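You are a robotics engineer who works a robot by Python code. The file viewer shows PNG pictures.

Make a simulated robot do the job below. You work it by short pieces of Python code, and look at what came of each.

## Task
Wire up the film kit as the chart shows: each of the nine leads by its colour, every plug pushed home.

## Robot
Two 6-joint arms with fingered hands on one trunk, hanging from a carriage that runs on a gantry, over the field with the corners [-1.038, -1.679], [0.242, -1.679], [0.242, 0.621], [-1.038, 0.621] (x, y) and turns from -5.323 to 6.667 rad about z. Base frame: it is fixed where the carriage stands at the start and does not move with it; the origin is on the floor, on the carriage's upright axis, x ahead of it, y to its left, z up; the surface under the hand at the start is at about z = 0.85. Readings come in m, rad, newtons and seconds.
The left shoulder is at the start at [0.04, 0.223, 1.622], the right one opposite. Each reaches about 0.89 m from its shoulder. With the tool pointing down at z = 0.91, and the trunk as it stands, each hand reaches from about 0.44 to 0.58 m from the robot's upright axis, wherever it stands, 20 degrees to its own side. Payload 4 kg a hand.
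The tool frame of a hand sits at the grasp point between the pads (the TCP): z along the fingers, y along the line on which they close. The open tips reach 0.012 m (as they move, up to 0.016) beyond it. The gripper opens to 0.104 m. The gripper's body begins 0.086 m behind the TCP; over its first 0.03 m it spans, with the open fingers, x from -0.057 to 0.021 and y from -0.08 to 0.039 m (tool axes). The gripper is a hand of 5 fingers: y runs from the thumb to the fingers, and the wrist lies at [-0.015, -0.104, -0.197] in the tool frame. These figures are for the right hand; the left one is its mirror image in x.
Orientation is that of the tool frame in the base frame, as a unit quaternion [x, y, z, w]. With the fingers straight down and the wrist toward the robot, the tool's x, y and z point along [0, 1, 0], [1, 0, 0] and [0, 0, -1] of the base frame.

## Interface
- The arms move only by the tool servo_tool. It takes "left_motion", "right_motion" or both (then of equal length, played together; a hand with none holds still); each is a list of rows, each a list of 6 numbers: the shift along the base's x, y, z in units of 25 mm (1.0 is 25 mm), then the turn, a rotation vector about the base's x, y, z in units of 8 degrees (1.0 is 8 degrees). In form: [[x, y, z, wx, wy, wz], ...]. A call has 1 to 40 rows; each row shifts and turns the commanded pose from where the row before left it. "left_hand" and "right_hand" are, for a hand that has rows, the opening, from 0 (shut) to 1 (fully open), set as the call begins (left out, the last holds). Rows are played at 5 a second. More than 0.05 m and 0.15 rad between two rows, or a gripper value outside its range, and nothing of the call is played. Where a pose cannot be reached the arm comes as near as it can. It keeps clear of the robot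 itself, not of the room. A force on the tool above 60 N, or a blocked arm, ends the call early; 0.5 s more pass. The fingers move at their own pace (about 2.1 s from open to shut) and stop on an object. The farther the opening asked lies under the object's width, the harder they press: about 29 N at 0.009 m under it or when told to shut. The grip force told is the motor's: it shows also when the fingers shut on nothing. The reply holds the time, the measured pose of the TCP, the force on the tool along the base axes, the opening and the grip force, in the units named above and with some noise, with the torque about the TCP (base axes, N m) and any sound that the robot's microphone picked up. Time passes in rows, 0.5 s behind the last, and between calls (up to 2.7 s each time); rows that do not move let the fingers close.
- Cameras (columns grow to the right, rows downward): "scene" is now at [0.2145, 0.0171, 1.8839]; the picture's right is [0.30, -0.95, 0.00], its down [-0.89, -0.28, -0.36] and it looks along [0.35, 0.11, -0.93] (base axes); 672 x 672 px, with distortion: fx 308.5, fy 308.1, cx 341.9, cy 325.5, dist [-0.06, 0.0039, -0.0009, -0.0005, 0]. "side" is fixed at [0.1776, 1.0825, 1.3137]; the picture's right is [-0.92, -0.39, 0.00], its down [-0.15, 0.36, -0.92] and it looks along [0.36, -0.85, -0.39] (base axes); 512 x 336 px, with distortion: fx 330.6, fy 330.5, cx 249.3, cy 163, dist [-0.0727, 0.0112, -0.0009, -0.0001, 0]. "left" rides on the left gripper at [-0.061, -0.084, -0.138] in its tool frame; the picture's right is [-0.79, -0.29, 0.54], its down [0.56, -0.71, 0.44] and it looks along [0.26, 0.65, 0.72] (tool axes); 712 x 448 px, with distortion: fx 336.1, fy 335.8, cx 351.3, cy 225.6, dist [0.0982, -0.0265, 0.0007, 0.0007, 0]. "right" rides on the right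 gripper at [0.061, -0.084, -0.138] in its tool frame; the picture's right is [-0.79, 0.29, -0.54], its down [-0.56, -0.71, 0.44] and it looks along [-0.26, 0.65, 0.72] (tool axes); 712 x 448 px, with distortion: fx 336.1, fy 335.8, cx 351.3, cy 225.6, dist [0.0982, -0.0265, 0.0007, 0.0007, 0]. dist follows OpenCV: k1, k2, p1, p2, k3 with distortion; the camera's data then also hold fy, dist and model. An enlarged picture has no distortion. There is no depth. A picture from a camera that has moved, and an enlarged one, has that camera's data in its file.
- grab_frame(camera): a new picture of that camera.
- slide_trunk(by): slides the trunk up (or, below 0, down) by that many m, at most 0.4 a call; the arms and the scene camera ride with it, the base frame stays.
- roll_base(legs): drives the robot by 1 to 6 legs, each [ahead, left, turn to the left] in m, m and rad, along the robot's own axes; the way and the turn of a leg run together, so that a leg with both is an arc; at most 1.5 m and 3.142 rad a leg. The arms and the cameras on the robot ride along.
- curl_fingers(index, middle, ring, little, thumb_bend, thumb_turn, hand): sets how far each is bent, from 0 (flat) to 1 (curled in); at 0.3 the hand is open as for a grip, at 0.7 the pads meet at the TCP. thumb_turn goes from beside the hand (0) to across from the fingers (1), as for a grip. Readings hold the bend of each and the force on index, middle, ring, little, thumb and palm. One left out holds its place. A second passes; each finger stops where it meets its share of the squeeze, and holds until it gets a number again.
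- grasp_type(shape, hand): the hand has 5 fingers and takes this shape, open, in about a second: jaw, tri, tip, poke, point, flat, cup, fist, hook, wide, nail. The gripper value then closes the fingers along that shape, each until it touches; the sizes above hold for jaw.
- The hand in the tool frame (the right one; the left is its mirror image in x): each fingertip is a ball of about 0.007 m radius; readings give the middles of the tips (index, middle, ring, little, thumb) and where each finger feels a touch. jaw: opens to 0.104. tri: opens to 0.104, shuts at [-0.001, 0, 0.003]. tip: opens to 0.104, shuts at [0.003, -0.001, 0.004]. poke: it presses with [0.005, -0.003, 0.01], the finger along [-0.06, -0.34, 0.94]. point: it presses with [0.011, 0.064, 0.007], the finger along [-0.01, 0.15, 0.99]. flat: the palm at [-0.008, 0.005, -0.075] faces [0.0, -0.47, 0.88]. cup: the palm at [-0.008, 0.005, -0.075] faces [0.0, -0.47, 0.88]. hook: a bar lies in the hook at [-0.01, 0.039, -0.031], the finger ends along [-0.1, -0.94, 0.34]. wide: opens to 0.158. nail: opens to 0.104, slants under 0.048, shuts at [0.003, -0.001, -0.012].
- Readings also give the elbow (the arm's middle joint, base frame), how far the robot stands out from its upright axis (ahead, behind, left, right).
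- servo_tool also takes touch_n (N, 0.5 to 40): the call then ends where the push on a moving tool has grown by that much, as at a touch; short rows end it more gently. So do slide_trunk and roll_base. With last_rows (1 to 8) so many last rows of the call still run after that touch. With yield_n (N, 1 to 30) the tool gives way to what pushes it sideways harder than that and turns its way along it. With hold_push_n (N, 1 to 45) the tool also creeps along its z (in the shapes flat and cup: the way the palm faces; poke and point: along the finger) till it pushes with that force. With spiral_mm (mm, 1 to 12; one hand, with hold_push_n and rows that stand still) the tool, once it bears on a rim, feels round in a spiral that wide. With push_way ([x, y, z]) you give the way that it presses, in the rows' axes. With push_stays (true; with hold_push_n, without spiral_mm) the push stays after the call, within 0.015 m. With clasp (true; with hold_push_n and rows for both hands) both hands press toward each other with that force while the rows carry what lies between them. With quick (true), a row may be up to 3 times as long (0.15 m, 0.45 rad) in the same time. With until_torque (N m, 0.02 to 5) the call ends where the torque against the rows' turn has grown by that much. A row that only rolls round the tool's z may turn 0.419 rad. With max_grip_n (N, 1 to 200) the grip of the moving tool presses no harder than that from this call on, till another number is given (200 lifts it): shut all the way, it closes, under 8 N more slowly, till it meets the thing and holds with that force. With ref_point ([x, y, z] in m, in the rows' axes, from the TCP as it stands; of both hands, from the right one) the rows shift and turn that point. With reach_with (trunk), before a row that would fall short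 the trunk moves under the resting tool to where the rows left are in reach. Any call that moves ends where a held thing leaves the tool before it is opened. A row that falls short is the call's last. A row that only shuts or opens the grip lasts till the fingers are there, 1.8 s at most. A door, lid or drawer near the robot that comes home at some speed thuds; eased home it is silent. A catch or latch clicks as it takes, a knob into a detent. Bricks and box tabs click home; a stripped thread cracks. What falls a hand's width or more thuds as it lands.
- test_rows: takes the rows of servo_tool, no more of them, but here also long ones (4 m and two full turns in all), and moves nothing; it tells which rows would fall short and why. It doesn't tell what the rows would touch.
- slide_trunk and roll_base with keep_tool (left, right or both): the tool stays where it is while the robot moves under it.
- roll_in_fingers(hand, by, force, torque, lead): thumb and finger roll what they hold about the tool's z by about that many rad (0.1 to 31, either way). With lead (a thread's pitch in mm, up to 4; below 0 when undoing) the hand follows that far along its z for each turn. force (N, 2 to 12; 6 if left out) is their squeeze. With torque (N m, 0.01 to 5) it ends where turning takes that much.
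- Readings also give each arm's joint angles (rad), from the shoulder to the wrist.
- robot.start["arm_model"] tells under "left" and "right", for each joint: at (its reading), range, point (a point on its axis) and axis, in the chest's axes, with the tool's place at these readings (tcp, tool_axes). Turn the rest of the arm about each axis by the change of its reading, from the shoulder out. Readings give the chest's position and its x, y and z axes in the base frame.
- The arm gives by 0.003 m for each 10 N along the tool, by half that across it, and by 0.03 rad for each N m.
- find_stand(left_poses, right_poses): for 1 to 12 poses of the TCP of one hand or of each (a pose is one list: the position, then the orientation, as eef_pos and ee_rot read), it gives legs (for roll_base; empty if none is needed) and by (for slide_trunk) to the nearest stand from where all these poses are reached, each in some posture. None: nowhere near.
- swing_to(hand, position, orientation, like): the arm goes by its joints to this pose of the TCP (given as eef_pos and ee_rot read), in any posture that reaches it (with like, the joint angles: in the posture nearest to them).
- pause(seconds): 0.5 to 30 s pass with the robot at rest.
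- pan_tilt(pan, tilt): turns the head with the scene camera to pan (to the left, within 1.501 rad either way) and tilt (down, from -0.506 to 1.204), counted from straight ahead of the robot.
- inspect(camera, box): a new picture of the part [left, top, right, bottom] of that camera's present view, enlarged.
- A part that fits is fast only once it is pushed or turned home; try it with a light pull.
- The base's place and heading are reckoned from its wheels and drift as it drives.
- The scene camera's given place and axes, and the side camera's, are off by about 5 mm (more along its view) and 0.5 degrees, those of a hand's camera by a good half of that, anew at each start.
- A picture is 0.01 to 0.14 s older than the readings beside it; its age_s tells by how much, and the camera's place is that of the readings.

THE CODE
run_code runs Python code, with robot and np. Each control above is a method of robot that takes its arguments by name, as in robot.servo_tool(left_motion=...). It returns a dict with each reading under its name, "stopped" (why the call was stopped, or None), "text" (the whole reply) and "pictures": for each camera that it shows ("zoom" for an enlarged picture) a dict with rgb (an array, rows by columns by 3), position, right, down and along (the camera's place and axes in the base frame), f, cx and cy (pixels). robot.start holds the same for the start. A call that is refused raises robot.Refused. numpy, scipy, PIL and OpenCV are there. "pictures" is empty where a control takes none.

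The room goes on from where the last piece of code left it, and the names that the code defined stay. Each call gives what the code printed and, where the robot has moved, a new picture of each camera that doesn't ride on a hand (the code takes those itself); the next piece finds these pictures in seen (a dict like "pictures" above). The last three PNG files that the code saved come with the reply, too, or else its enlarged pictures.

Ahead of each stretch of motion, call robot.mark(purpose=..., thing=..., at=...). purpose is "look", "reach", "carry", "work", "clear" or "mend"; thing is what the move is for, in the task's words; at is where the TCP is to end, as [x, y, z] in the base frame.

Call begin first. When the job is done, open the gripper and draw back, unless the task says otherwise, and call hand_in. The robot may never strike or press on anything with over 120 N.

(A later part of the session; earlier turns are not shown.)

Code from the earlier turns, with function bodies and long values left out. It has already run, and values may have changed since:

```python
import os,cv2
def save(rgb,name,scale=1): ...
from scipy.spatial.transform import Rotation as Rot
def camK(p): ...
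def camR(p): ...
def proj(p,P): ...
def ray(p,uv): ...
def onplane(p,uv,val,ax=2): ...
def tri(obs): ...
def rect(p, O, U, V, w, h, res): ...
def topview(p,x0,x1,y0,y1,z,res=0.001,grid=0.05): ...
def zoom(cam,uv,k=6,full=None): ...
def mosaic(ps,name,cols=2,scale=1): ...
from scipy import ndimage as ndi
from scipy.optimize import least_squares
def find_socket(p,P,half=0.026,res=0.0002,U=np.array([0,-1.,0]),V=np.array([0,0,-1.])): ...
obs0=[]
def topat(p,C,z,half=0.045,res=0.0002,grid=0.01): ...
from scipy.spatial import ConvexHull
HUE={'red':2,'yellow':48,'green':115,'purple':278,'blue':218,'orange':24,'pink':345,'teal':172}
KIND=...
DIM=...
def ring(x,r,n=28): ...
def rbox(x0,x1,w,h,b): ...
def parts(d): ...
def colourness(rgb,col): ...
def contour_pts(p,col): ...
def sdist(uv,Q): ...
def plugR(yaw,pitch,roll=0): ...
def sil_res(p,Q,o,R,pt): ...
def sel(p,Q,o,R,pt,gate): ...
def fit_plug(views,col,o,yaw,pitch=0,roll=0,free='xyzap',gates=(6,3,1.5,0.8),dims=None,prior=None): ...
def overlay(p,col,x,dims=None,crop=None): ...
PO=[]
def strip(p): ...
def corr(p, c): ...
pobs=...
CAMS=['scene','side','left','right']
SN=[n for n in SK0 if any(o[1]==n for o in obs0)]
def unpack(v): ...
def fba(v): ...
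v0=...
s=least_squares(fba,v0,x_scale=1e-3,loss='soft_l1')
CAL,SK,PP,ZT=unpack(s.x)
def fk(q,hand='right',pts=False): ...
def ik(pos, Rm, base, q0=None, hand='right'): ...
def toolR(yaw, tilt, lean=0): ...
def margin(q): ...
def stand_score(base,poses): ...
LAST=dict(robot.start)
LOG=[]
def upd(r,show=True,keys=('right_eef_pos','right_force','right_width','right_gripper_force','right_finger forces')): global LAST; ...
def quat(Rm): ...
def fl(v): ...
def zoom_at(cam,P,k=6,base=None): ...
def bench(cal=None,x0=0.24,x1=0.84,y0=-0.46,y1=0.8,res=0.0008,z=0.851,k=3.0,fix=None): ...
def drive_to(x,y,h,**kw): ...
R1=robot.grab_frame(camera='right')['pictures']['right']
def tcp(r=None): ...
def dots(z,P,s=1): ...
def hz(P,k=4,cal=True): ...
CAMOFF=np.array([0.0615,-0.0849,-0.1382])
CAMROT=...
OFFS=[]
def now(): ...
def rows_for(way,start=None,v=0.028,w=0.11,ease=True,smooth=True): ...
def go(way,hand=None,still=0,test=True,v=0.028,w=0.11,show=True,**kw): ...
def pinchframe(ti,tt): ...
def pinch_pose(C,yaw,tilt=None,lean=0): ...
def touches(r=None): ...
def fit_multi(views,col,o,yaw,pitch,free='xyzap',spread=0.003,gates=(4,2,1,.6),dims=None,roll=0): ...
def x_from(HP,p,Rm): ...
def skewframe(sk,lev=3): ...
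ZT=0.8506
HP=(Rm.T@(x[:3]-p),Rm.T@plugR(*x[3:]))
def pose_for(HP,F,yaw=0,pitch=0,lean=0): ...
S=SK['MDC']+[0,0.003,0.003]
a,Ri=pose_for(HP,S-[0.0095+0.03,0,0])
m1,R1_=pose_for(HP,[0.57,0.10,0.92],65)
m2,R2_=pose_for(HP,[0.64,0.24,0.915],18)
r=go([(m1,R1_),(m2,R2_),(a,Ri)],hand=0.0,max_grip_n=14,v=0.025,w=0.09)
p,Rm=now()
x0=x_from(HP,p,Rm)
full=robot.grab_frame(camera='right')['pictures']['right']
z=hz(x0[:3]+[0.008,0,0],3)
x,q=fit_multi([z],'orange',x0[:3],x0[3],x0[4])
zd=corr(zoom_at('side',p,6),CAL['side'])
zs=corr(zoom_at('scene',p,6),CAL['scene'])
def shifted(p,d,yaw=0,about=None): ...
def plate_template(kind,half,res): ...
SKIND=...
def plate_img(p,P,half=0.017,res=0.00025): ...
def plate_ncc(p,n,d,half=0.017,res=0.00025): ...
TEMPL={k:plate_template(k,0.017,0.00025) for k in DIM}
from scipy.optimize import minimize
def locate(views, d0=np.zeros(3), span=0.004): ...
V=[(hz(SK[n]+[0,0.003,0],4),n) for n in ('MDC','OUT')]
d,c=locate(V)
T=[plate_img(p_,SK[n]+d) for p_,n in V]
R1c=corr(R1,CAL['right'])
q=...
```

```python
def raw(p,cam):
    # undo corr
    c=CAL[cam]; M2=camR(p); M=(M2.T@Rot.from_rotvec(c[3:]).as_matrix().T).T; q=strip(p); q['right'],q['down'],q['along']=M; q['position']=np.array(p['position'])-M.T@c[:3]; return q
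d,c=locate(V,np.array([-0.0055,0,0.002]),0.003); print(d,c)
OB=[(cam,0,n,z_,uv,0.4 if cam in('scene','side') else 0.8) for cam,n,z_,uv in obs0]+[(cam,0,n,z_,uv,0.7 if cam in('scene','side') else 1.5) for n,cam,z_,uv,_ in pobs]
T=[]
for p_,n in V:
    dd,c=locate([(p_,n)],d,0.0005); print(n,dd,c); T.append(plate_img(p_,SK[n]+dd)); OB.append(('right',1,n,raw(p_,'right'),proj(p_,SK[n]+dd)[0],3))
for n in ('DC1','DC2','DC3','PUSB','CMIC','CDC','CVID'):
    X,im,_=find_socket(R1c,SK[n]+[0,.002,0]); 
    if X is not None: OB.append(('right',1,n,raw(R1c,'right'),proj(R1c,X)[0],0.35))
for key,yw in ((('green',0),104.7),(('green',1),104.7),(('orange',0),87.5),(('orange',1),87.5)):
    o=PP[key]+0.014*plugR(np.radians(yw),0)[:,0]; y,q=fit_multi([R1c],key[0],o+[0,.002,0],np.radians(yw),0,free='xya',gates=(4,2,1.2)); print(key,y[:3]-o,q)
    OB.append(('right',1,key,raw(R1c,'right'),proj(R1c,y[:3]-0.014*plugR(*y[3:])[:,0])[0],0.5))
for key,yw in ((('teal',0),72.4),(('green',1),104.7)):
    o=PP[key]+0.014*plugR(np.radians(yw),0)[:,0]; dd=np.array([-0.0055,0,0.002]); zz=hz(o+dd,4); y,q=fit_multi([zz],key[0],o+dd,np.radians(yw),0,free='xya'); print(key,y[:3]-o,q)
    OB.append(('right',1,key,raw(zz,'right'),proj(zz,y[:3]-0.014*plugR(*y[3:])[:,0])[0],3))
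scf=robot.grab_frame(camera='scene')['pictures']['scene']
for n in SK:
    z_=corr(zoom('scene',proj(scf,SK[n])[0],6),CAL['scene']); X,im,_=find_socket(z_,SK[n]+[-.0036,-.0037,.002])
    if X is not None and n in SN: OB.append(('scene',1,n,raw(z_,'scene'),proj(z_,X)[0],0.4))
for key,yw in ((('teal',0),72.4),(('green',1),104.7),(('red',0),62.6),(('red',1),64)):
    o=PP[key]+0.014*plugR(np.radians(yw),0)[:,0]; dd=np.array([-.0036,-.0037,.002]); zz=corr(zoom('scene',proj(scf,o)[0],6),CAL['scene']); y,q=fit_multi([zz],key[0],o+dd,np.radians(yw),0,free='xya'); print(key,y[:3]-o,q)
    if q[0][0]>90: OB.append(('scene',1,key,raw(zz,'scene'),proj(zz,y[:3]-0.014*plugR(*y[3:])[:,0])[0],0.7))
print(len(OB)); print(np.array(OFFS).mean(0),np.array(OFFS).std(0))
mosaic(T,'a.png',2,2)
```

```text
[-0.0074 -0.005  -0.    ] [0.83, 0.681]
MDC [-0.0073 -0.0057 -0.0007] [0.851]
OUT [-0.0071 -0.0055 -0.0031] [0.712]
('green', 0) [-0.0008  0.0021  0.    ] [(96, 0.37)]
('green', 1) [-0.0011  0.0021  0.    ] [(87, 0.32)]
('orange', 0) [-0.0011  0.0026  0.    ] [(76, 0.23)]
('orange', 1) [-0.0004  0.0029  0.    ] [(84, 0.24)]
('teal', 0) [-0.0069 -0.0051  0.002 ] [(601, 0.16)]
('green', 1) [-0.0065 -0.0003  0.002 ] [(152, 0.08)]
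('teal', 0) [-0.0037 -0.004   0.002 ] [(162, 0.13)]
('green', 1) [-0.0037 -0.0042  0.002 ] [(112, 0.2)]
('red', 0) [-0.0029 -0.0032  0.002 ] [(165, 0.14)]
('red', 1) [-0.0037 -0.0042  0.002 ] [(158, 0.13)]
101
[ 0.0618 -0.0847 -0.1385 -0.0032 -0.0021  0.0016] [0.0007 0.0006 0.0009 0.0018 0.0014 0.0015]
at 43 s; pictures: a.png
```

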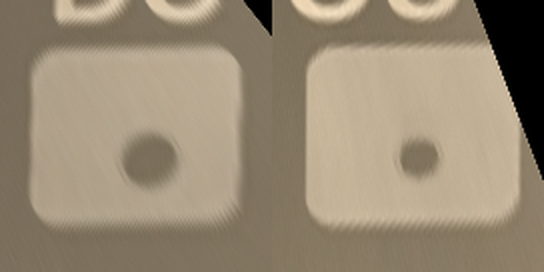

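```python
CAL_OLD={k:v.copy() for k,v in CAL.items()}; SK_OLD={k:v.copy() for k,v in SK.items()}
# fingertip as seen at the first hover
r1=LOG[5]; assert r1['right_shape']=='nail'
Rm1=camR(R1).T@CAMROT; p1=R1['position']-Rm1@CAMOFF; tip1=p1+Rm1@np.array(r1['right_fingertips'][0]); th1=p1+Rm1@np.array(r1['right_fingertips'][4])
uv_tip=proj(corr(R1,CAL_OLD['right']),tip1)[0]+np.array([-7,-2])/6; uv_th=proj(corr(R1,CAL_OLD['right']),th1)[0]+np.array([-12,0])/6
poses=sorted(set((o[0],o[1],tuple(np.round(o[3]['position'],3))) for o in OB if o[0]!='side')); print(poses)
PI={k:i for i,k in enumerate(poses)}
n0=len(v0)
def to_odo(P,dr): return Rot.from_euler('z',dr[2]).apply(P-[0.7,0.2,0])+[0.7+dr[0],0.2+dr[1],0]
def fba2(v):
    C,S,P,zt=unpack(v[:n0]); dr=v[n0:n0+3]; N=v[n0+3:].reshape(-1,6); r=[]
    for cam,st,n,z_,uv,sg in OB:
        X=S[n] if n in S else P[n]
        if st==1: X=to_odo(X,dr)
        c=C[cam]+(N[PI[(cam,st,tuple(np.round(z_['position'],3)))]] if cam!='side' else 0)
        r+=list((proj(corr(z_,c),X)[0]-uv)/sg)
    for c in CAMS:
        k=1 if c in('scene','side') else .6
        r+=list(C[c][:3]/(np.array([.003,.003,.005])*k))+list(C[c][3:]/(0.006*k))
    r+=list((N/np.array([.0008]*3+[.002]*3)).ravel())+[v[25]/0.002,(zt-0.8506)/0.0007]+list(dr/[.01,.01,.01])
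    r+=list((proj(corr(R1,C['right']),tip1)[0]-uv_tip)/0.9)+list((proj(corr(R1,C['right']),th1)[0]-uv_th)/2.5)
    return np.array(r)
s2=least_squares(fba2,np.r_[s.x,np.zeros(3+6*len(poses))],x_scale=1e-3,loss='soft_l1',max_nfev=40)
C2,SK2,PP2,zt=unpack(s2.x[:n0]); print(np.sqrt(np.mean(s2.fun**2)),s2.x[24:28],'drift',s2.x[n0:n0+3]); print(s2.x[n0+3:].reshape(-1,6))
for c in CAMS: print(c,C2[c])
print(s2.fun[-4:]); print(SK2['MDC'],SK2['MIC1'],SK2['NDC'])
```

```text
[('left', 0, (np.float64(0.365), np.float64(0.331), np.float64(1.268))), ('right', 0, (np.float64(0.534), np.float64(-0.022), np.float64(1.12))), ('right', 1, (np.float64(0.456), np.float64(-0.099), np.float64(1.103))), ('right', 1, (np.float64(0.713), np.float64(0.355), np.float64(1.03))), ('scene', 0, (np.float64(0.214), np.float64(0.017), np.float64(1.884))), ('scene', 1, (np.float64(0.345), np.float64(0.474), np.float64(1.735)))]
0.47329212432065715 [0.7341 0.0002 0.8907 0.8509] drift [-0.0021  0.0003  0.0008]
[[ 0.0001  0.0001 -0.     -0.0003  0.0005 -0.0005]
 [-0.0006  0.0001  0.0002  0.     -0.0006 -0.0001]
 [ 0.0004  0.0004 -0.0006 -0.     -0.0005 -0.0015]
 [-0.001   0.0003 -0.0003  0.     -0.0001  0.0015]
 [ 0.0002  0.0001  0.0001  0.0003  0.0002  0.0002]
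 [ 0.      0.0001 -0.     -0.     -0.0002 -0.0005]]
scene [ 0.0047  0.0022  0.0048  0.0029  0.0006 -0.0025]
side [-0.001  -0.0032  0.0106  0.0059  0.0006 -0.0001]
left [ 0.0003  0.0006 -0.0005 -0.001   0.0016 -0.0018]
right [ 0.001   0.0005 -0.0058  0.0031 -0.0004 -0.0005]
[ 0.4487  0.0467  0.9737 -2.4042]
[0.7342 0.2748 0.8907] [0.7343 0.6782 0.8907] [ 0.7341 -0.2486  0.8907]
at 43 s; pictures: none, as the robot has not moved
```

```python
CAL=C2; PP=PP2
for n in SK_OLD:
    if n in SK2: SK[n]=SK2[n]
A=np.polyfit([SK_OLD[n][1] for n in SK2],[SK2[n][1] for n in SK2],1)
for n in ('LUSB','NVID'): SK[n]=np.array([0.7341,np.polyval(A,SK_OLD[n][1]),0.8907])
ZT=0.8508
CAMOFF=np.array(OFFS).mean(0)[:3]
DR=s2.x[n0:n0+3]; dS=to_odo(SK['MDC'],DR)-SK['MDC']+camR(full).T@(-s2.x[n0+3:].reshape(-1,6)[3,:3]); print('expected socket offset',dS)
V=[(hz(SK[n]+dS,4),n) for n in ('MDC','OUT')]; print(locate(V[:1],dS,0.001))
p,Rm=now(); z=hz(x[:3]+[-0.005,0,0],6)
for dims in (dict(r=.006,L=.028,pr=.00275,pl=.0095),dict(r=.0062,L=.028,pr=.00275,pl=.0095)):
    x,q=fit_multi([z],'orange',x[:3],x[3],x[4],dims=dims); print(x,np.degrees(x[3:]),q); print('in hand',Rm.T@(x[:3]-p),Rm.T@plugR(*x[3:])[:,0], 'pinch pt',Rm.T@(x[:3]-0.018*plugR(*x[3:])[:,0]-p))
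zd=shifted(corr(zoom_at('side',p,6),CAL['side']),dS)
x2,q=fit_plug([z,zd],'orange',x[:3],x[3],x[4],dims=dims,gates=(2,1,.6)); print(x2,np.degrees(x2[3:]),q)
mosaic([overlay(z,'orange',x,dims),overlay(zd,'orange',x,dims,crop=449)],'a.png',2)
```

```text
expected socket offset [-0.0032 -0.0001  0.0001]
(array([-0.003 , -0.0017, -0.0022]), [0.852])
[0.6986 0.2825 0.8904 0.0612 0.1433 0.    ] [3.5046 8.2089 0.    ] [(673, 0.04)]
in hand [ 0.0196 -0.0065 -0.0077] [ 0.9221 -0.3323  0.1981] pinch pt [ 0.003  -0.0005 -0.0113]
[ 0.6988  0.2795  0.8849 -0.0577 -0.0664  0.    ] [-3.3061 -3.8023  0.    ] [(735, 0.08)]
in hand [ 0.0186 -0.0035 -0.0023] [ 0.8889 -0.2145  0.4049] pinch pt [ 0.0026  0.0003 -0.0095]
[ 0.6987  0.2803  0.8865 -0.012   0.0185  0.    ] [-0.6853  1.0601  0.    ] [(682, 0.07), (40, 0.28)]
at 43 s; pictures: a.png
```

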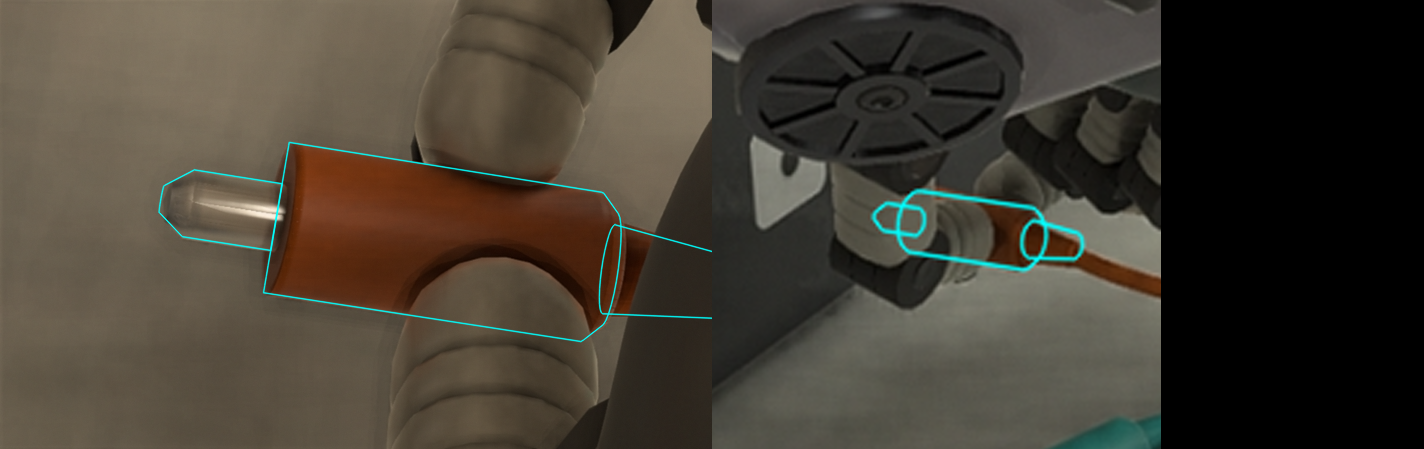

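```python
def parts2(d):
    L=d['L']; b=d.get('b',.0015)
    if 'r' in d:
        r,pr,pl=d['r'],d['pr'],d['pl']
        body=np.vstack([ring(0,r,48)]+[ring(-L+b-b*np.sin(a),r-b+b*np.cos(a),32) for a in (0,.5,1.0,1.57)])
        tb=d.get('tb',pr*.8)
        pin=np.vstack([ring(0,pr,32)]+[ring(pl-tb+tb*np.sin(a),pr-tb+tb*np.cos(a),24) for a in (0,.5,1.0,1.57)])
        face=ring(0,r,64)
    else:
        body=rbox(-L,0,d['w'],d['h'],b); pin=rbox(0,d['pl'],d['pw'],d['ph'],.0003); face=None
    rel=np.vstack([ring(-L,d.get('r1',.0037)),ring(-L-d.get('rl',.010),d.get('r2',.0026))])
    return [body,rel,pin]+([face] if face is not None else [])
def plugcol(c,col):
    hsv=cv2.cvtColor(np.clip(c,0,255).reshape(-1,1,3).astype('float32')/255,cv2.COLOR_RGB2HSV)[:,0]
    if col=='white': return hsv[:,1]<0.4
    dh=np.abs((hsv[:,0]-HUE[col]+180)%360-180); s0={'pink':0.27,'orange':0.5,'yellow':0.5,'red':0.42}.get(col,0.3)
    return (dh<{'orange':16,'yellow':16,'red':16,'pink':28}.get(col,45))&(hsv[:,1]>s0)
def find_edges(p,col,x,pt,gate,usepin=True):
    R=plugR(*x[3:]); uv=[proj(p,x[:3]+P@R.T) for P in pt]; s=p['f']/np.dot(x[:3]-p['position'],p['along'])/1000 # px per mm
    if '_g' not in p: p['_g']=cv2.GaussianBlur(np.sqrt(p['rgb'].astype('float32')*255),(0,0),max(0.7,s*0.08)); p['_c']=cv2.GaussianBlur(p['rgb'].astype('float32'),(0,0),0.7)
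    H,W=p['rgb'].shape[:2]; out=[]; facing=np.dot(R[:,0],p['position']-x[:3])>0
    for k,u in enumerate(uv):
        if (k==2 and not usepin) or (k==3 and not facing): out.append(np.zeros((0,2))); continue
        h=ConvexHull(u); v=u[h.vertices]; v=np.vstack([v,v[:1]]); L=np.r_[0,np.cumsum(np.linalg.norm(np.diff(v,axis=0),axis=1))]
        t=np.arange(0,L[-1],max(1.0,0.3*s)); Q=np.stack([np.interp(t,L,v[:,0]),np.interp(t,L,v[:,1])],1)
        e=h.equations; N=e[(Q@e[:,:2].T+e[:,2]).argmax(1),:2]
        keep=np.ones(len(Q),bool)
        if k<3:
            for j in range(3):
                if j!=k: keep&=sdist(uv[j],Q)>0.5*s
            if k==1: keep&=np.linalg.norm(Q-proj(p,x[:3]+R@[pt[1][:,0].min(),0,0])[0],axis=1)>3.2*s
        else: keep&=(sdist(uv[2],Q)>0.4*s)&(sdist(uv[0],Q)<-0.3*s)
        Q,N=Q[keep],N[keep]
        if not len(Q): out.append(Q); continue
        w=max(gate*s,2.0); a=np.arange(-w-1,w+1.01,0.25); X=(Q[:,None]+a[None,:,None]*N[:,None]).astype('float32')
        prof=cv2.remap(p['_g'],X[...,0],X[...,1],cv2.INTER_CUBIC); g=np.linalg.norm(prof[:,4:]-prof[:,:-4],axis=2); am=a[2:-2]
        i=(g*np.exp(-0.5*(am/w)**2)).argmax(1); i=np.clip(i,1,g.shape[1]-2); ar=np.arange(len(Q))
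        for _ in range(4): i=np.clip(i+(g[ar,i+1]>g[ar,i]).astype(int)-(g[ar,i-1]>g[ar,i]).astype(int),1,g.shape[1]-2)
        E=Q+am[i][:,None]*N; ok=(g[ar,i]>2.0)&(np.abs(am[i])<w)&(E[:,0]>3)&(E[:,1]>3)&(E[:,0]<W-4)&(E[:,1]<H-4)
        def at(o): Y=(E+o*N).astype('float32'); return cv2.remap(p['_c'],Y[None,:,0],Y[None,:,1],cv2.INTER_LINEAR)[0]
        o=max(1.8,0.45*s)
        if k in(0,1):
            ok&=plugcol(at(-o),col)
            if col!='white': ok&=~plugcol(at(o*1.5),col)
        if k==3: ok&=plugcol(at(o),col)
        out.append(E[ok])
    return out
def edge_res(p,E,x,pt):
    R=plugR(*x[3:]); s=np.dot(x[:3]-p['position'],p['along'])/p['f']*1000
    return [sdist(proj(p,x[:3]+P@R.T),Q)*s*(0.6 if k==2 else 1) for k,(P,Q) in enumerate(zip(pt,E)) if len(Q)]
def efit(views,col,x,free='xyzap',gates=(1.2,.8,.5,.35),dims=None,dfree=(),prior=None,wts=None):
    d=dict(dims or DIM[KIND[col]]); x=np.array(x,float); idx=['xyzapr'.index(c) for c in free]; sc=np.array([1e-3]*3+[.05]*3); n=len(idx)
    for g in gates:
        pt=parts2(d); Es=[find_edges(p,col,x,pt,g) for p in views]; x0=x.copy(); d0=dict(d)
        def app(v):
            y=x0.copy(); y[idx]+=v[:n]*sc[idx]; dd=dict(d0)
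            for k,a in zip(dfree,v[n:]): dd[k]=d0[k]+a*1e-3
            return y,dd
        def f(v):
            y,dd=app(v); q=parts2(dd) if dfree else pt; r=[]
            for i,(p,E) in enumerate(zip(views,Es)):
                for a in edge_res(p,E,y,q): r.append(np.sign(a)*np.sqrt(np.log1p((a/(g/4))**2))*(wts[i] if wts else 1)*0.5)
            r.append(v*0.05)
            if prior: r.append(prior(y))
            return np.concatenate(r)
        x,d=app(least_squares(f,np.zeros(n+len(dfree)),max_nfev=25).x)
    pt=parts2(d); info=[]
    for p,E in zip(views,Es):
        r=edge_res(p,E,x,pt); r=np.concatenate(r) if r else np.array([9.]); info.append(([len(e) for e in E],round(float(np.median(np.abs(r))),3),int((np.abs(r)<0.12).sum())))
    return (x,info,d) if dfree else (x,info)
def overlay(p,col,x,dims=None,crop=None,span=0.04,dots_=False):
    im=p['rgb'].astype('uint8').copy(); R=plugR(*x[3:]); M=np.array([[1.,0,0],[0,1,0]]); pt=parts2(dims or DIM[KIND[col]])
    if crop:
        c=proj(p,x[:3]+R@[-0.005,0,0])[0]; s=p['f']/np.dot(x[:3]-p['position'],p['along'])*span
        M=np.array([[crop/2/s,0,crop/2-c[0]*crop/2/s],[0,crop/2/s,crop/2-c[1]*crop/2/s]]); im=cv2.warpAffine(im,M,(crop,crop),flags=cv2.INTER_CUBIC)
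    im=(255*(im/255.)**0.75).astype('uint8'); o=im.copy()
    for P in pt:
        uv=proj(p,x[:3]+P@R.T)@M[:,:2].T+M[:,2]; h=uv[ConvexHull(uv).vertices]
        cv2.polylines(o,[(h*16).astype('int32')],True,(0,255,255) if col!='teal' else (255,0,255),1,cv2.LINE_AA,4)
    return cv2.addWeighted(o,.6,im,.4,0)
for k in ('jack','dc','mini'): DIM[k].update(b=.0015,tb=DIM[k]['pr']*.8,r1=.0037,r2=.0026,rl=.01)
T=[]
for col,k,cam,z_,x_ in PO:
    if cam in('left','right') or col=='purple':
        zc=corr(z_,CAL[cam]); zz=ZT+DIM[KIND[col]]['r']; o=onplane(zc,proj(z_,x_[:3])[0],zz)
        y,info,dd=efit([zc],col,np.r_[o,x_[3:]],free='xya',dfree=('r','L','pl','pr','b','r1','r2','tb'))
        y2,info2=efit([zc],col,y,free='xyzap',dims=dd,gates=(.5,.35))
        print(col,cam,{a:round(b*1000,2) for a,b in dd.items()},info,'dz',round((y2[2]-zz)*1000,1),'pitch',np.degrees(y2[4]).round(1))
```

```text
green right {'r': np.float64(6.96), 'L': np.float64(28.2), 'pr': np.float64(3.1), 'pl': np.float64(29.89), 'b': np.float64(2.26), 'tb': np.float64(2.6), 'r1': np.float64(4.11), 'r2': np.float64(2.63), 'rl': 10.0} [([234, 53, 244, 0], 0.006, 522)] dz -0.0 pitch -0.2
green right {'r': np.float64(6.97), 'L': np.float64(28.19), 'pr': np.float64(3.16), 'pl': np.float64(29.91), 'b': np.float64(2.25), 'tb': np.float64(2.68), 'r1': np.float64(4.01), 'r2': np.float64(2.66), 'rl': 10.0} [([234, 52, 241, 0], 0.001, 514)] dz -0.0 pitch 0.0
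orange right {'r': np.float64(6.12), 'L': np.float64(28.45), 'pr': np.float64(2.61), 'pl': np.float64(9.47), 'b': np.float64(2.4), 'tb': np.float64(2.36), 'r1': np.float64(4.03), 'r2': np.float64(2.68), 'rl': 10.0} [([220, 56, 75, 0], 0.043, 324)] dz -0.1 pitch -0.1
orange right {'r': np.float64(6.21), 'L': np.float64(28.35), 'pr': np.float64(2.73), 'pl': np.float64(9.48), 'b': np.float64(2.42), 'tb': np.float64(2.56), 'r1': np.float64(4.02), 'r2': np.float64(2.55), 'rl': 10.0} [([225, 60, 77, 0], 0.025, 341)] dz 0.0 pitch -0.1
red left {'r': np.float64(6.92), 'L': np.float64(27.83), 'pr': np.float64(3.11), 'pl': np.float64(29.96), 'b': np.float64(2.45), 'tb': np.float64(2.51), 'r1': np.float64(4.11), 'r2': np.float64(2.74), 'rl': 10.0} [([271, 78, 242, 21], 0.035, 589)] dz -0.0 pitch -0.2
red left {'r': np.float64(6.92), 'L': np.float64(27.67), 'pr': np.float64(3.16), 'pl': np.float64(30.19), 'b': np.float64(2.66), 'tb': np.float64(2.67), 'r1': np.float64(4.03), 'r2': np.float64(2.64), 'rl': 10.0} [([259, 75, 238, 26], 0.042, 566)] dz 0.0 pitch 0.2
teal left {'r': np.float64(6.12), 'L': np.float64(28.23), 'pr': np.float64(2.67), 'pl': np.float64(9.47), 'b': np.float64(2.43), 'tb': np.float64(2.44), 'r1': np.float64(3.99), 'r2': np.float64(2.59), 'rl': 10.0} [([225, 60, 62, 0], 0.036, 335)] dz 0.1 pitch -0.1
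teal left {'r': np.float64(6.07), 'L': np.float64(28.27), 'pr': np.float64(2.71), 'pl': np.float64(9.45), 'b': np.float64(2.43), 'tb': np.float64(2.52), 'r1': np.float64(3.91), 'r2': np.float64(2.55), 'rl': 10.0} [([225, 60, 65, 0], 0.026, 332)] dz 0.2 pitch -0.1
purple scene {'r': np.float64(6.13), 'L': np.float64(27.02), 'pr': np.float64(0.83), 'pl': np.float64(14.81), 'b': np.float64(3.34), 'tb': np.float64(1.43), 'r1': np.float64(4.06), 'r2': np.float64(2.35), 'rl': 10.0} [([113, 28, 51, 1], 0.098, 99)] dz 4.6 pitch -10.3
purple scene {'r': np.float64(6.15), 'L': np.float64(28.19), 'pr': np.float64(0.89), 'pl': np.float64(13.02), 'b': np.float64(2.61), 'tb': np.float64(1.33), 'r1': np.float64(3.9), 'r2': np.float64(2.58), 'rl': 10.0} [([120, 28, 43, 20], 0.129, 93)] dz 0.4 pitch -0.1
at 43 s; pictures: none, as the robot has not moved
```

```python
DIM['jack'].update(r=.00696,L=.0281,pr=.00314,pl=.030,b=.0024,tb=.0026,r1=.00403,r2=.00262)
DIM['dc'].update(r=.00616,L=.0283,pr=.0027,pl=.0095,b=.0024,tb=.0025,r1=.004,r2=.0026)
DIM['mini'].update(r=.00616,L=.0282,pr=.00172,pl=.014,b=.0024,tb=.0015,r1=.004,r2=.0026)
import inspect as _i
_fe=find_edges
def find_edges(p,col,x,pt,gate,usepin=True):
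    R=plugR(*x[3:]); uv=[proj(p,x[:3]+P@R.T) for P in pt]; s=p['f']/np.dot(x[:3]-p['position'],p['along'])/1000
    if '_g' not in p: p['_g']=cv2.GaussianBlur(np.sqrt(p['rgb'].astype('float32')*255),(0,0),max(0.7,s*0.08)); p['_c']=cv2.GaussianBlur(p['rgb'].astype('float32'),(0,0),0.7)
    H,W=p['rgb'].shape[:2]; out=[]; facing=np.dot(R[:,0],p['position']-x[:3])>0
    for k,u in enumerate(uv):
        if (k==2 and not usepin) or (k==3 and not facing): out.append(np.zeros((0,2))); continue
        h=ConvexHull(u); v=u[h.vertices]; v=np.vstack([v,v[:1]]); L=np.r_[0,np.cumsum(np.linalg.norm(np.diff(v,axis=0),axis=1))]
        t=np.arange(0,L[-1],max(1.0,0.3*s)); Q=np.stack([np.interp(t,L,v[:,0]),np.interp(t,L,v[:,1])],1)
        e=h.equations; N=e[(Q@e[:,:2].T+e[:,2]).argmax(1),:2]; keep=np.ones(len(Q),bool)
        if k<3:
            for j in range(3):
                if j!=k: keep&=sdist(uv[j],Q)>0.5*s
            if k==1: keep&=np.linalg.norm(Q-proj(p,x[:3]+R@[pt[1][:,0].min(),0,0])[0],axis=1)>3.2*s
        else: keep&=(sdist(uv[2],Q)>0.3*s)&(sdist(uv[0],Q)<-0.3*s)
        Q,N=Q[keep],N[keep]
        if not len(Q): out.append(Q); continue
        w=max(gate*s,2.0); a=np.arange(-w-1,w+1.01,0.25); X=(Q[:,None]+a[None,:,None]*N[:,None]).astype('float32')
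        prof=cv2.remap(p['_g'],X[...,0],X[...,1],cv2.INTER_CUBIC); g=ndi.gaussian_filter1d(np.linalg.norm(prof[:,4:]-prof[:,:-4],axis=2),1.5,axis=1); am=a[2:-2]
        i=(g*np.exp(-0.5*(am/w)**2)).argmax(1); i=np.clip(i,1,g.shape[1]-2); ar=np.arange(len(Q))
        for _ in range(6): i=np.clip(i+(g[ar,i+1]>g[ar,i]).astype(int)-(g[ar,i-1]>g[ar,i]).astype(int),1,g.shape[1]-2)
        den=g[ar,i-1]-2*g[ar,i]+g[ar,i+1]; sub=np.clip(0.5*(g[ar,i-1]-g[ar,i+1])/np.where(np.abs(den)<1e-6,-1,den),-.5,.5)*0.25
        E=Q+(am[i]+sub)[:,None]*N; ok=(g[ar,i]>1.5)&(np.abs(am[i])<w)&(E[:,0]>3)&(E[:,1]>3)&(E[:,0]<W-4)&(E[:,1]<H-4)
        def at(o): Y=(E+o*N).astype('float32'); return cv2.remap(p['_c'],Y[None,:,0],Y[None,:,1],cv2.INTER_LINEAR)[0]
        o=max(1.8,0.4*s)
        if k in(0,1):
            ok&=plugcol(at(-o),col)
            if col!='white': ok&=~plugcol(at(o*1.5),col)
        if k==3: ok&=plugcol(at(o),col)
        out.append(E[ok])
    return out
def efit(views,col,x,free='xyzap',gates=(1.5,1,.6,.4,.4),dims=None,dfree=(),prior=None,wts=None):
    d=dict(dims or DIM[KIND[col]]); x=np.array(x,float); idx=['xyzapr'.index(c) for c in free]; sc=np.array([1e-3]*3+[.05]*3); n=len(idx)
    for g in gates:
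        pt=parts2(d); Es=[find_edges(p,col,x,pt,g) for p in views]; x0=x.copy(); d0=dict(d)
        def app(v):
            y=x0.copy(); y[idx]+=v[:n]*sc[idx]; dd=dict(d0)
            for k,a in zip(dfree,v[n:]): dd[k]=float(d0[k]+a*1e-3)
            return y,dd
        def raw_(v):
            y,dd=app(v); q=parts2(dd) if dfree else pt
            return np.concatenate([a*(wts[i] if wts else 1) for i,(p,E) in enumerate(zip(views,Es)) for a in edge_res(p,E,y,q)]+[np.zeros(1)]),(prior(y) if prior else np.zeros(0))
        v=np.zeros(n+len(dfree))
        for it in range(3):
            r0,p0=raw_(v); J=[];Jp=[]
            for k in range(len(v)):
                e=v.copy(); e[k]+=0.03; r1_,p1_=raw_(e); J.append((r1_-r0)/0.03); Jp.append((p1_-p0)/0.03)
            J=np.array(J).T; Jp=np.array(Jp).T; dv=np.zeros(len(v))
            for _ in range(8):
                w=1/(1+((r0+J@dv)/(g/3))**2)**1.5/0.3**2
                dv=-np.linalg.solve(J.T@(J*w[:,None])+Jp.T@Jp+0.1*np.eye(len(v)),J.T@(w*r0)+Jp.T@p0)
            v+=np.clip(dv,-2.5,2.5)
        x,d=app(v)
    pt=parts2(d); info=[]
    for p,E in zip(views,Es):
        r=edge_res(p,E,x,pt); r=np.concatenate(r) if r else np.array([9.]); info.append(([len(e) for e in E],round(float(np.median(np.abs(r))),3),int((np.abs(r)<0.12).sum())))
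    return (x,info,d) if dfree else (x,info)
for st in ([0.6986,0.2825,0.8904,0.0612,0.1433,0],[0.6988,0.2795,0.8849,-0.0577,-0.0664,0],[0.6987,0.2815,0.8885,0.03,0.08,0]):
    x,q=efit([z],'orange',st); print(x,np.degrees(x[3:5]),q,'pinch pt',Rm.T@(x[:3]-0.018*plugR(*x[3:])[:,0]-p))
x2,q=efit([z,zd],'orange',x); print(x2,np.degrees(x2[3:5]),q,'pinch pt',Rm.T@(x2[:3]-0.018*plugR(*x2[3:])[:,0]-p))
mosaic([overlay(z,'orange',x2,crop=600,span=0.028),overlay(zd,'orange',x2,crop=600,span=0.04)],'a.png',2)
```

```text
[0.6986 0.2802 0.886  0.0153 0.0568 0.    ] [0.879  3.2519] [([144, 12, 67, 40], 0.039, 238)] pinch pt [ 0.0023  0.001  -0.0085]
[0.6986 0.2802 0.8861 0.0154 0.0569 0.    ] [0.8813 3.2603] [([144, 12, 67, 40], 0.04, 237)] pinch pt [ 0.0023  0.001  -0.0085]
[0.6986 0.2802 0.8861 0.0152 0.0569 0.    ] [0.8716 3.2602] [([144, 11, 67, 40], 0.04, 236)] pinch pt [ 0.0023  0.001  -0.0085]
[0.6988 0.2809 0.8874 0.015  0.0605 0.    ] [0.8581 3.4654] [([142, 10, 67, 40], 0.055, 231), ([53, 23, 17, 0], 0.224, 41)] pinch pt [ 0.0027  0.0003 -0.0097]
at 43 s; pictures: a.png
```

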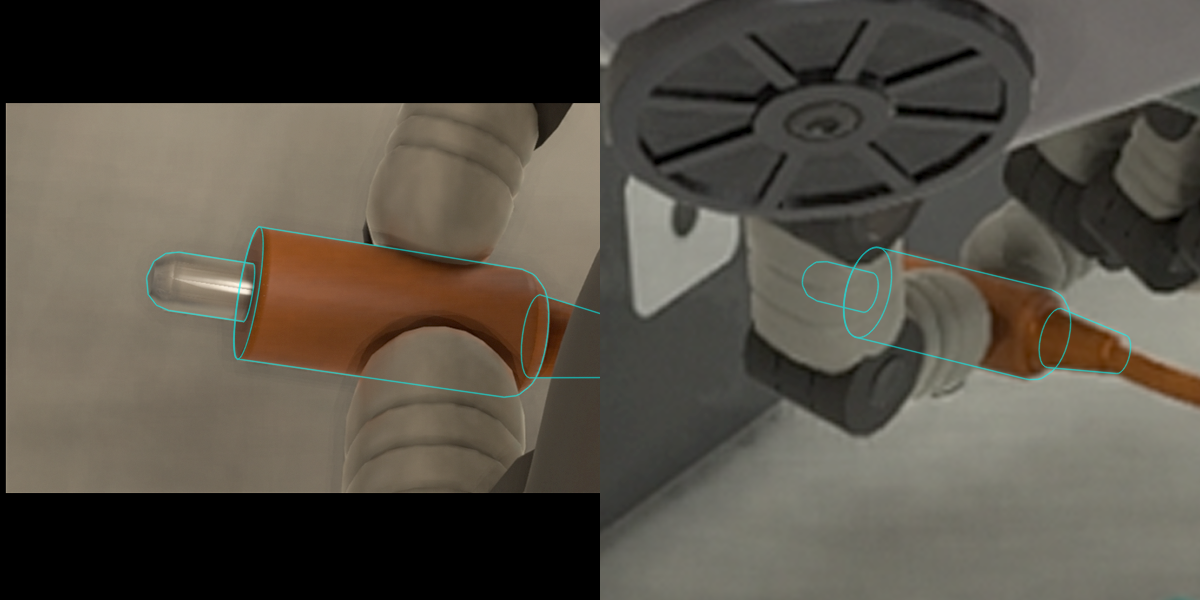

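```python
HP=(Rm.T@(x2[:3]-p),Rm.T@plugR(*x2[3:]))
S=SK['MDC']+np.array([-0.0031,-0.0003,0.0]); print(S)
a,Ri=pose_for(HP,S-[0.0095+0.004,0,0])
robot.mark(purpose='carry',thing='orange lead, first plug, to MIXER DC',at=fl(a+[0.0135,0,0]))
r=go([(a,Ri)],v=0.006,w=0.03,still=1)
print(r['right_fingertips'],touches())
p,Rm=now(); x0=x_from(HP,p,Rm); z=hz(x0[:3]+[-0.005,0,0],6)
x,q=efit([z],'orange',x0); print(x0,x,np.degrees(x[3:5]),q,'tip-S',x[:3]+0.0095*plugR(*x[3:])[:,0]-S)
zd=corr(zoom_at('side',p,6),CAL['side']); dd,c=locate([(zd,n) for n in ('IN2','IN3')],span=0.001); print(dd,c)
zd=shifted(zd,S-SK['MDC']-dd)
mosaic([overlay(z,'orange',x,crop=600,span=0.028),overlay(zd,'orange',x,crop=600,span=0.04)],'a.png',2)
```

```text
[0.7311 0.2745 0.8907]
t 44.1 stop None eef_pos=[0.7003, 0.2751, 0.8827] force=[-0.1, -0.7, 0.9] width=0.0054 gripper_force=6.2 finger forces=[6.1, 0.0, 0.0, 0.0, 5.7, 0.0]
[[0.0073, 0.008, -0.0123], [-0.0101, -0.0018, -0.0588], [-0.0269, -0.0037, -0.0651], [-0.043, -0.0074, -0.0707], [0.0001, -0.0138, -0.0133]] [array([ 0.0037,  0.0034, -0.0088]), array([ 0.0017, -0.009 , -0.0084])]
[ 0.7186  0.2741  0.8911 -0.0029 -0.0017  0.0038] [ 0.7183  0.2734  0.8898 -0.0036 -0.0023  0.0038] [-0.2034 -0.1325] [([140, 11, 67, 40], 0.044, 234)] tip-S [-0.0033 -0.0012 -0.0009]
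[ 0.0023 -0.0026 -0.0017] [0.98, 0.978]
at 44 s; pictures: scene, side, a.png
```

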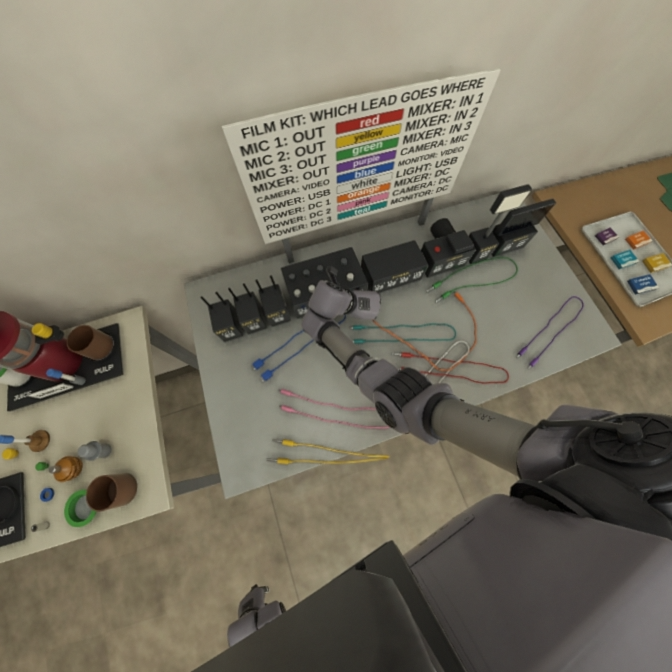

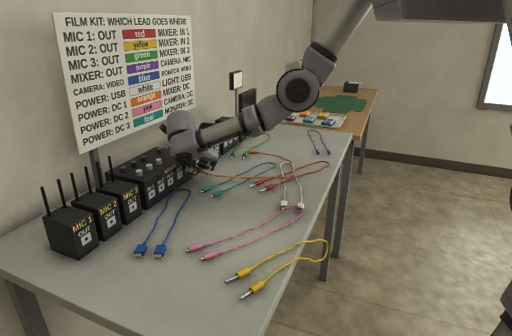

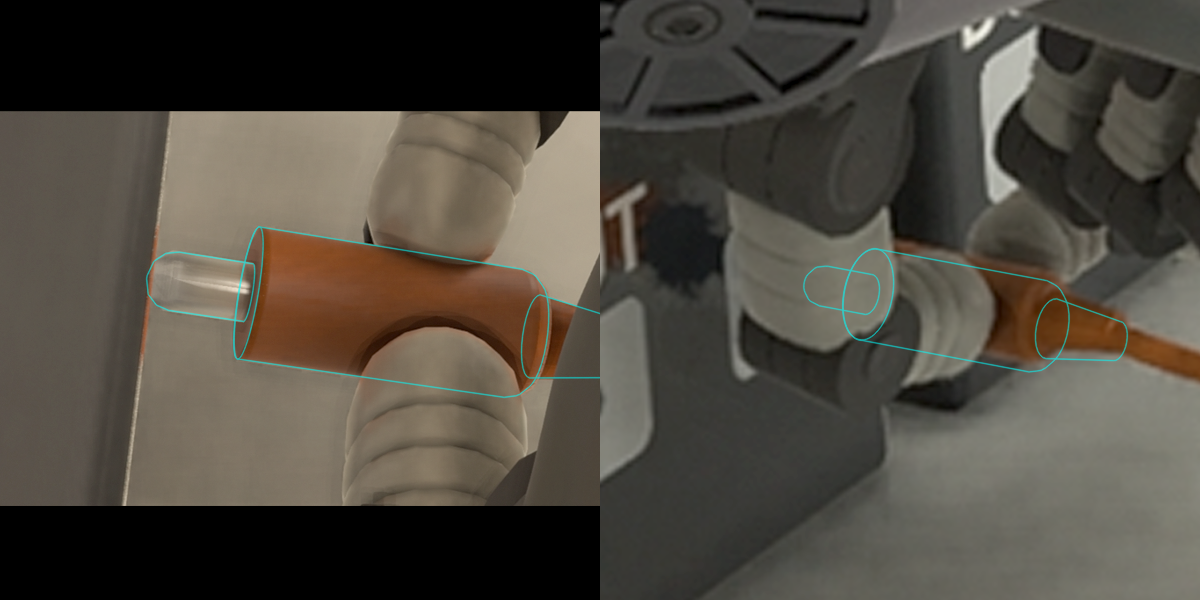

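```python
robot.mark(purpose='work',thing='push the orange plug home in MIXER DC',at=fl(p+[0.012,0,0]))
p_in=p.copy()
r=upd(robot.servo_tool(right_motion=[[0.04,0,-0.02,0,0,0]]+[[0.045,0,0,0,0,0]]*12,touch_n=4))
print([l for l in r['text'].split('\n') if not l.startswith(('left','right_','chest','head','stands','robot','trunk'))],r['right_torque'],r['right_fingertips'],touches())
p,Rm=now(); x0=x_from(HP,p,Rm); z=hz(x0[:3]+[-0.005,0,0],6); print(p-p_in)
x,q=efit([z],'orange',x0); print(x0,x,np.degrees(x[3:5]),q,'front-S',x[:3]-S)
zd=corr(zoom_at('side',p,6),CAL['side']); zd=shifted(zd,S-SK['MDC']-dd)
mosaic([overlay(z,'orange',x,crop=600,span=0.028),overlay(zd,'orange',x,crop=600,span=0.04)],'a.png',2)
```

```text
t 46.7 stop stopped in row 11 (right hand): the force on the tool changed by as much as was asked; the commanded pose now lies on the row's line, as far along as the tool got eef_pos=[0.7082, 0.2743, 0.8811] force=[-2.7, 0.2, 0.4] width=0.0047 gripper_force=14.2 finger forces=[13.6, 0.0, 0.0, 0.0, 12.2, 0.1]
['time_s: 46.7', "right joints allow a turn about the tool's z of: [0.698, -1.92]", "stopped in row 11 (right hand): the force on the tool changed by as much as was asked; the commanded pose now lies on the row's line, as far along as the tool got"] [0.01, -0.05, 0.02] [[0.0073, 0.008, -0.0123], [-0.0101, -0.0018, -0.0588], [-0.0269, -0.0037, -0.0651], [-0.043, -0.0074, -0.0707], [-0.0009, -0.0118, -0.0131]] [array([ 0.0039,  0.0044, -0.0081]), array([ 0.0017, -0.0085, -0.0078])]
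[ 0.0081 -0.      0.0001]
[ 0.7267  0.2741  0.8912 -0.0027 -0.0002  0.0057] [ 0.7253  0.2726  0.8891 -0.0484 -0.0473  0.0057] [-2.7731 -2.7092] [([99, 8, 0, 0], 0.013, 93)] front-S [-0.0058 -0.002  -0.0016]
at 47 s; pictures: scene, side, a.png
```

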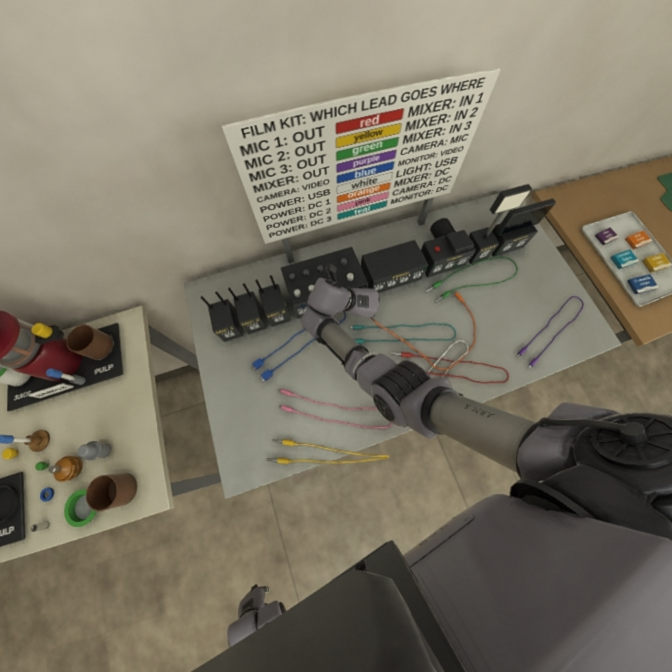

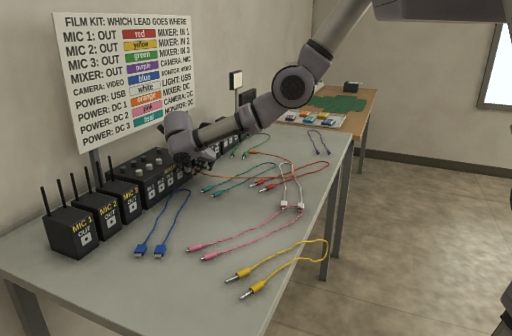

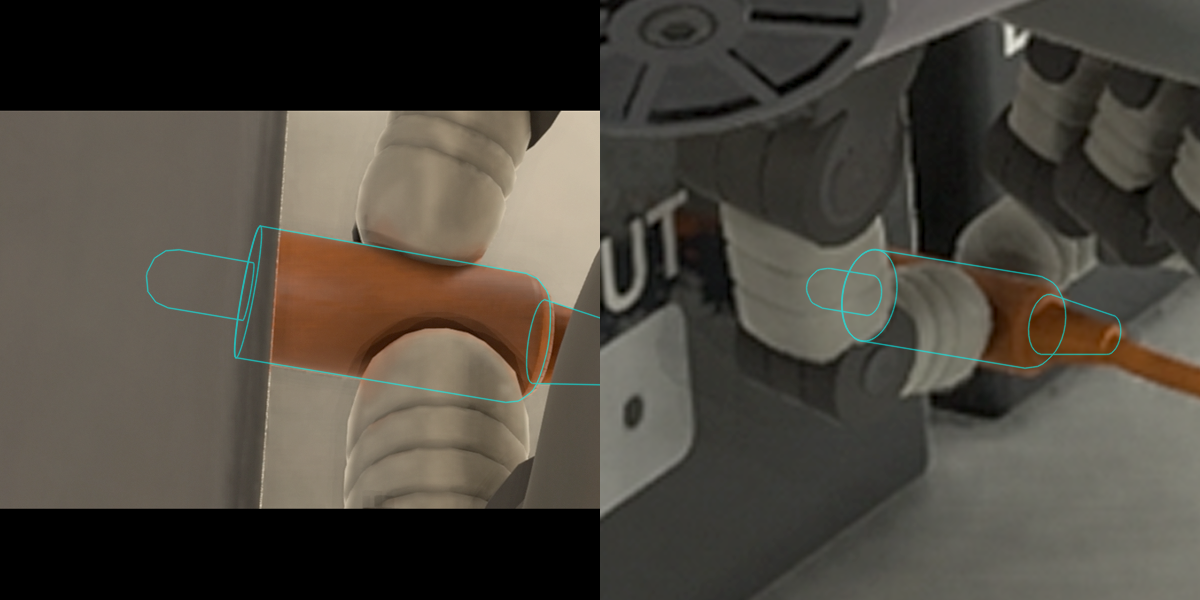

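```python
def extra(r): return [l for l in r['text'].split('\n') if not l.startswith(('left','right_','right joints','chest','head','stands','robot','trunk','time_s','stopped in'))]
r=upd(robot.servo_tool(right_motion=[[0.04,0,0,0,0,0]]*12,touch_n=12))
print(extra(r),r['right_torque'],r['right_fingertips'],touches())
p,Rm=now(); x0=x_from(HP,p,Rm); z=hz(x0[:3]+[-0.005,0,0],6); print(p-p_in)
zd=corr(zoom_at('side',p,6),CAL['side']); zd=shifted(zd,S-SK['MDC']-dd)
xh=np.r_[S,0,0,0]
mosaic([overlay(z,'orange',xh,crop=600,span=0.028),overlay(zd,'orange',xh,crop=600,span=0.04)],'a.png',2)
```

```text
t 49.6 stop None eef_pos=[0.7129, 0.275, 0.878] force=[-13.4, -1.1, 2.4] width=0.0047 gripper_force=13.8 finger forces=[16.0, 0.0, 0.0, 0.1, 13.1, 0.0]
[] [0.02, -0.12, 0.01] [[0.0073, 0.008, -0.0123], [-0.0101, -0.0018, -0.0588], [-0.0269, -0.0037, -0.0651], [-0.043, -0.0074, -0.0707], [-0.0013, -0.0119, -0.0145]] [array([ 0.0049,  0.0039, -0.0092]), array([ 0.001 , -0.0066, -0.0084])]
[ 0.0128 -0.0004 -0.0037]
at 50 s; pictures: scene, side, a.png
```

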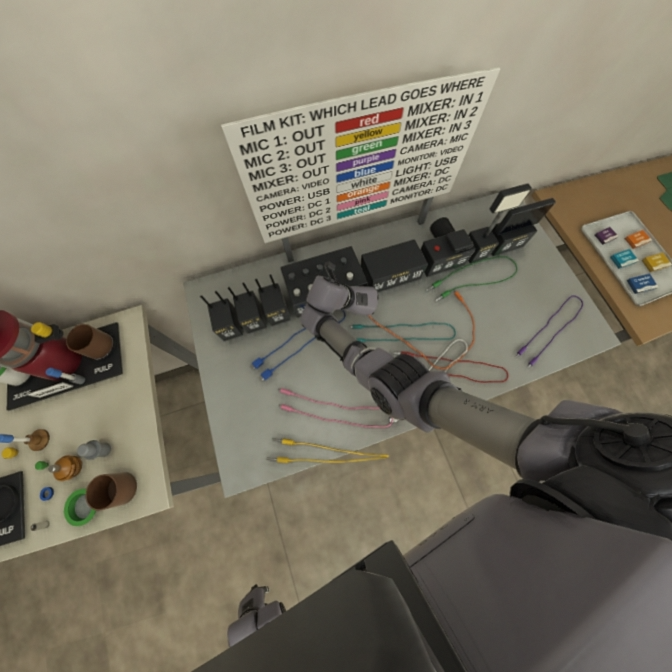

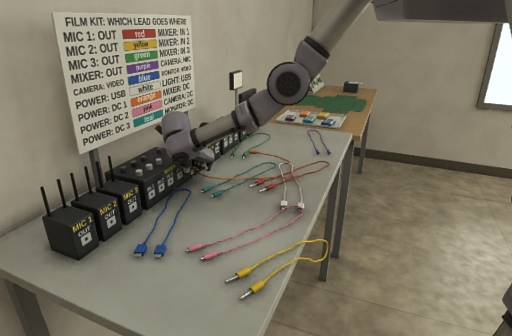

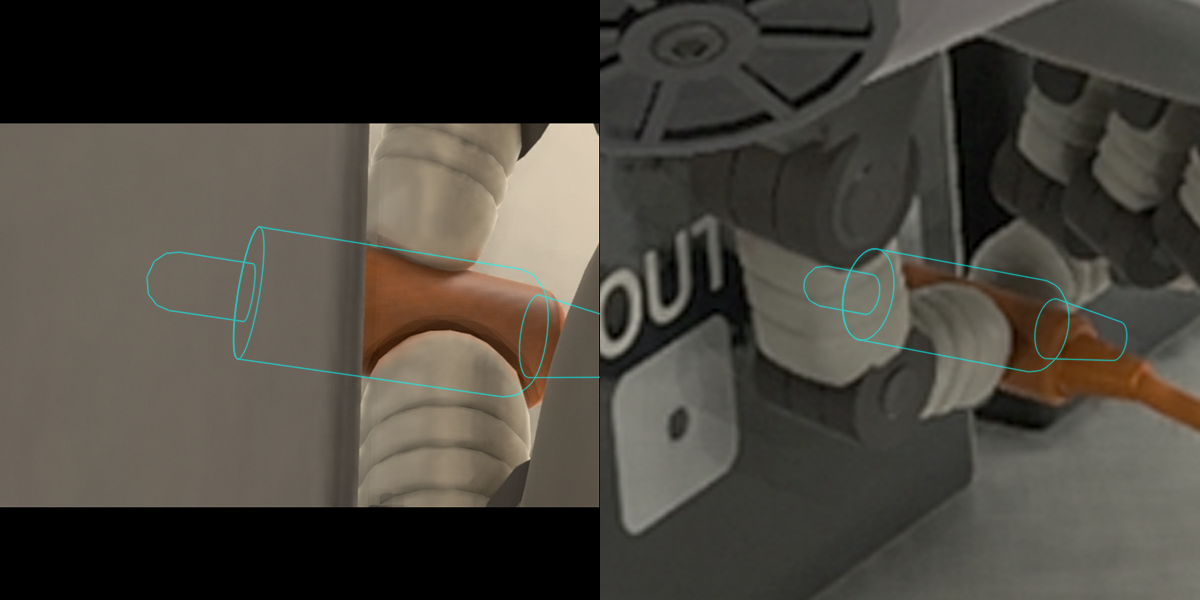

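```python
for r_ in LOG[-3:]:
    pp,RR=tcp(r_); print(pp,np.degrees(Rot.from_matrix(RR@Ri.T).as_rotvec()),r_['right_force'],r_['right_joint angles'],r_['chest position'],r_['robot x, y, heading'])
print(np.degrees(Rot.from_matrix(Rm@Ri.T).as_rotvec()),p)
x0=x_from(HP,p,Rm); print(x0)
x,q=efit([z,zd],'orange',np.r_[S-[0.001,0,0.001],0,0.12,0],gates=(2,1.5,1,.6,.4)); print(x[:3]-S,np.degrees(x[3:5]),q)
mosaic([overlay(z,'orange',x,crop=500,span=0.028),overlay(zd,'orange',x,crop=500,span=0.04)],'a.png',2)
```

```text
[0.7003 0.2751 0.8827] [ 0.0471  0.2397 -0.3159] [-0.1, -0.7, 0.9] [0.431, -0.159, 0.0, 0.742, -0.822, -1.433, 2.485] [0.1344, 0.4607, 1.4729] [0.1376, 0.4603, 0.21]
[0.7082 0.2743 0.8811] [ 0.0471  0.2397 -0.3159] [-2.7, 0.2, 0.4] [0.471, -0.152, 0.0, 0.675, -0.815, -1.412, 2.506] [0.1341, 0.4607, 1.4729] [0.1376, 0.4603, 0.21]
[0.7129 0.275  0.878 ] [ 0.02    0.7197 -0.4346] [-13.4, -1.1, 2.4] [0.511, -0.148, 0.0, 0.602, -0.81, -1.395, 2.529] [0.133, 0.4595, 1.4735] [0.1376, 0.4603, 0.21]
[ 0.1267  0.4726 -0.3076] [0.7138 0.2741 0.8773]
[ 0.7315  0.2737  0.8873 -0.0054 -0.0083  0.0022]
[-0.0024 -0.0021 -0.0027] [-1.6633  4.8063] [([32, 2, 0, 0], 0.044, 23), ([51, 22, 16, 0], 0.154, 42)]
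at 50 s; pictures: a.png
```

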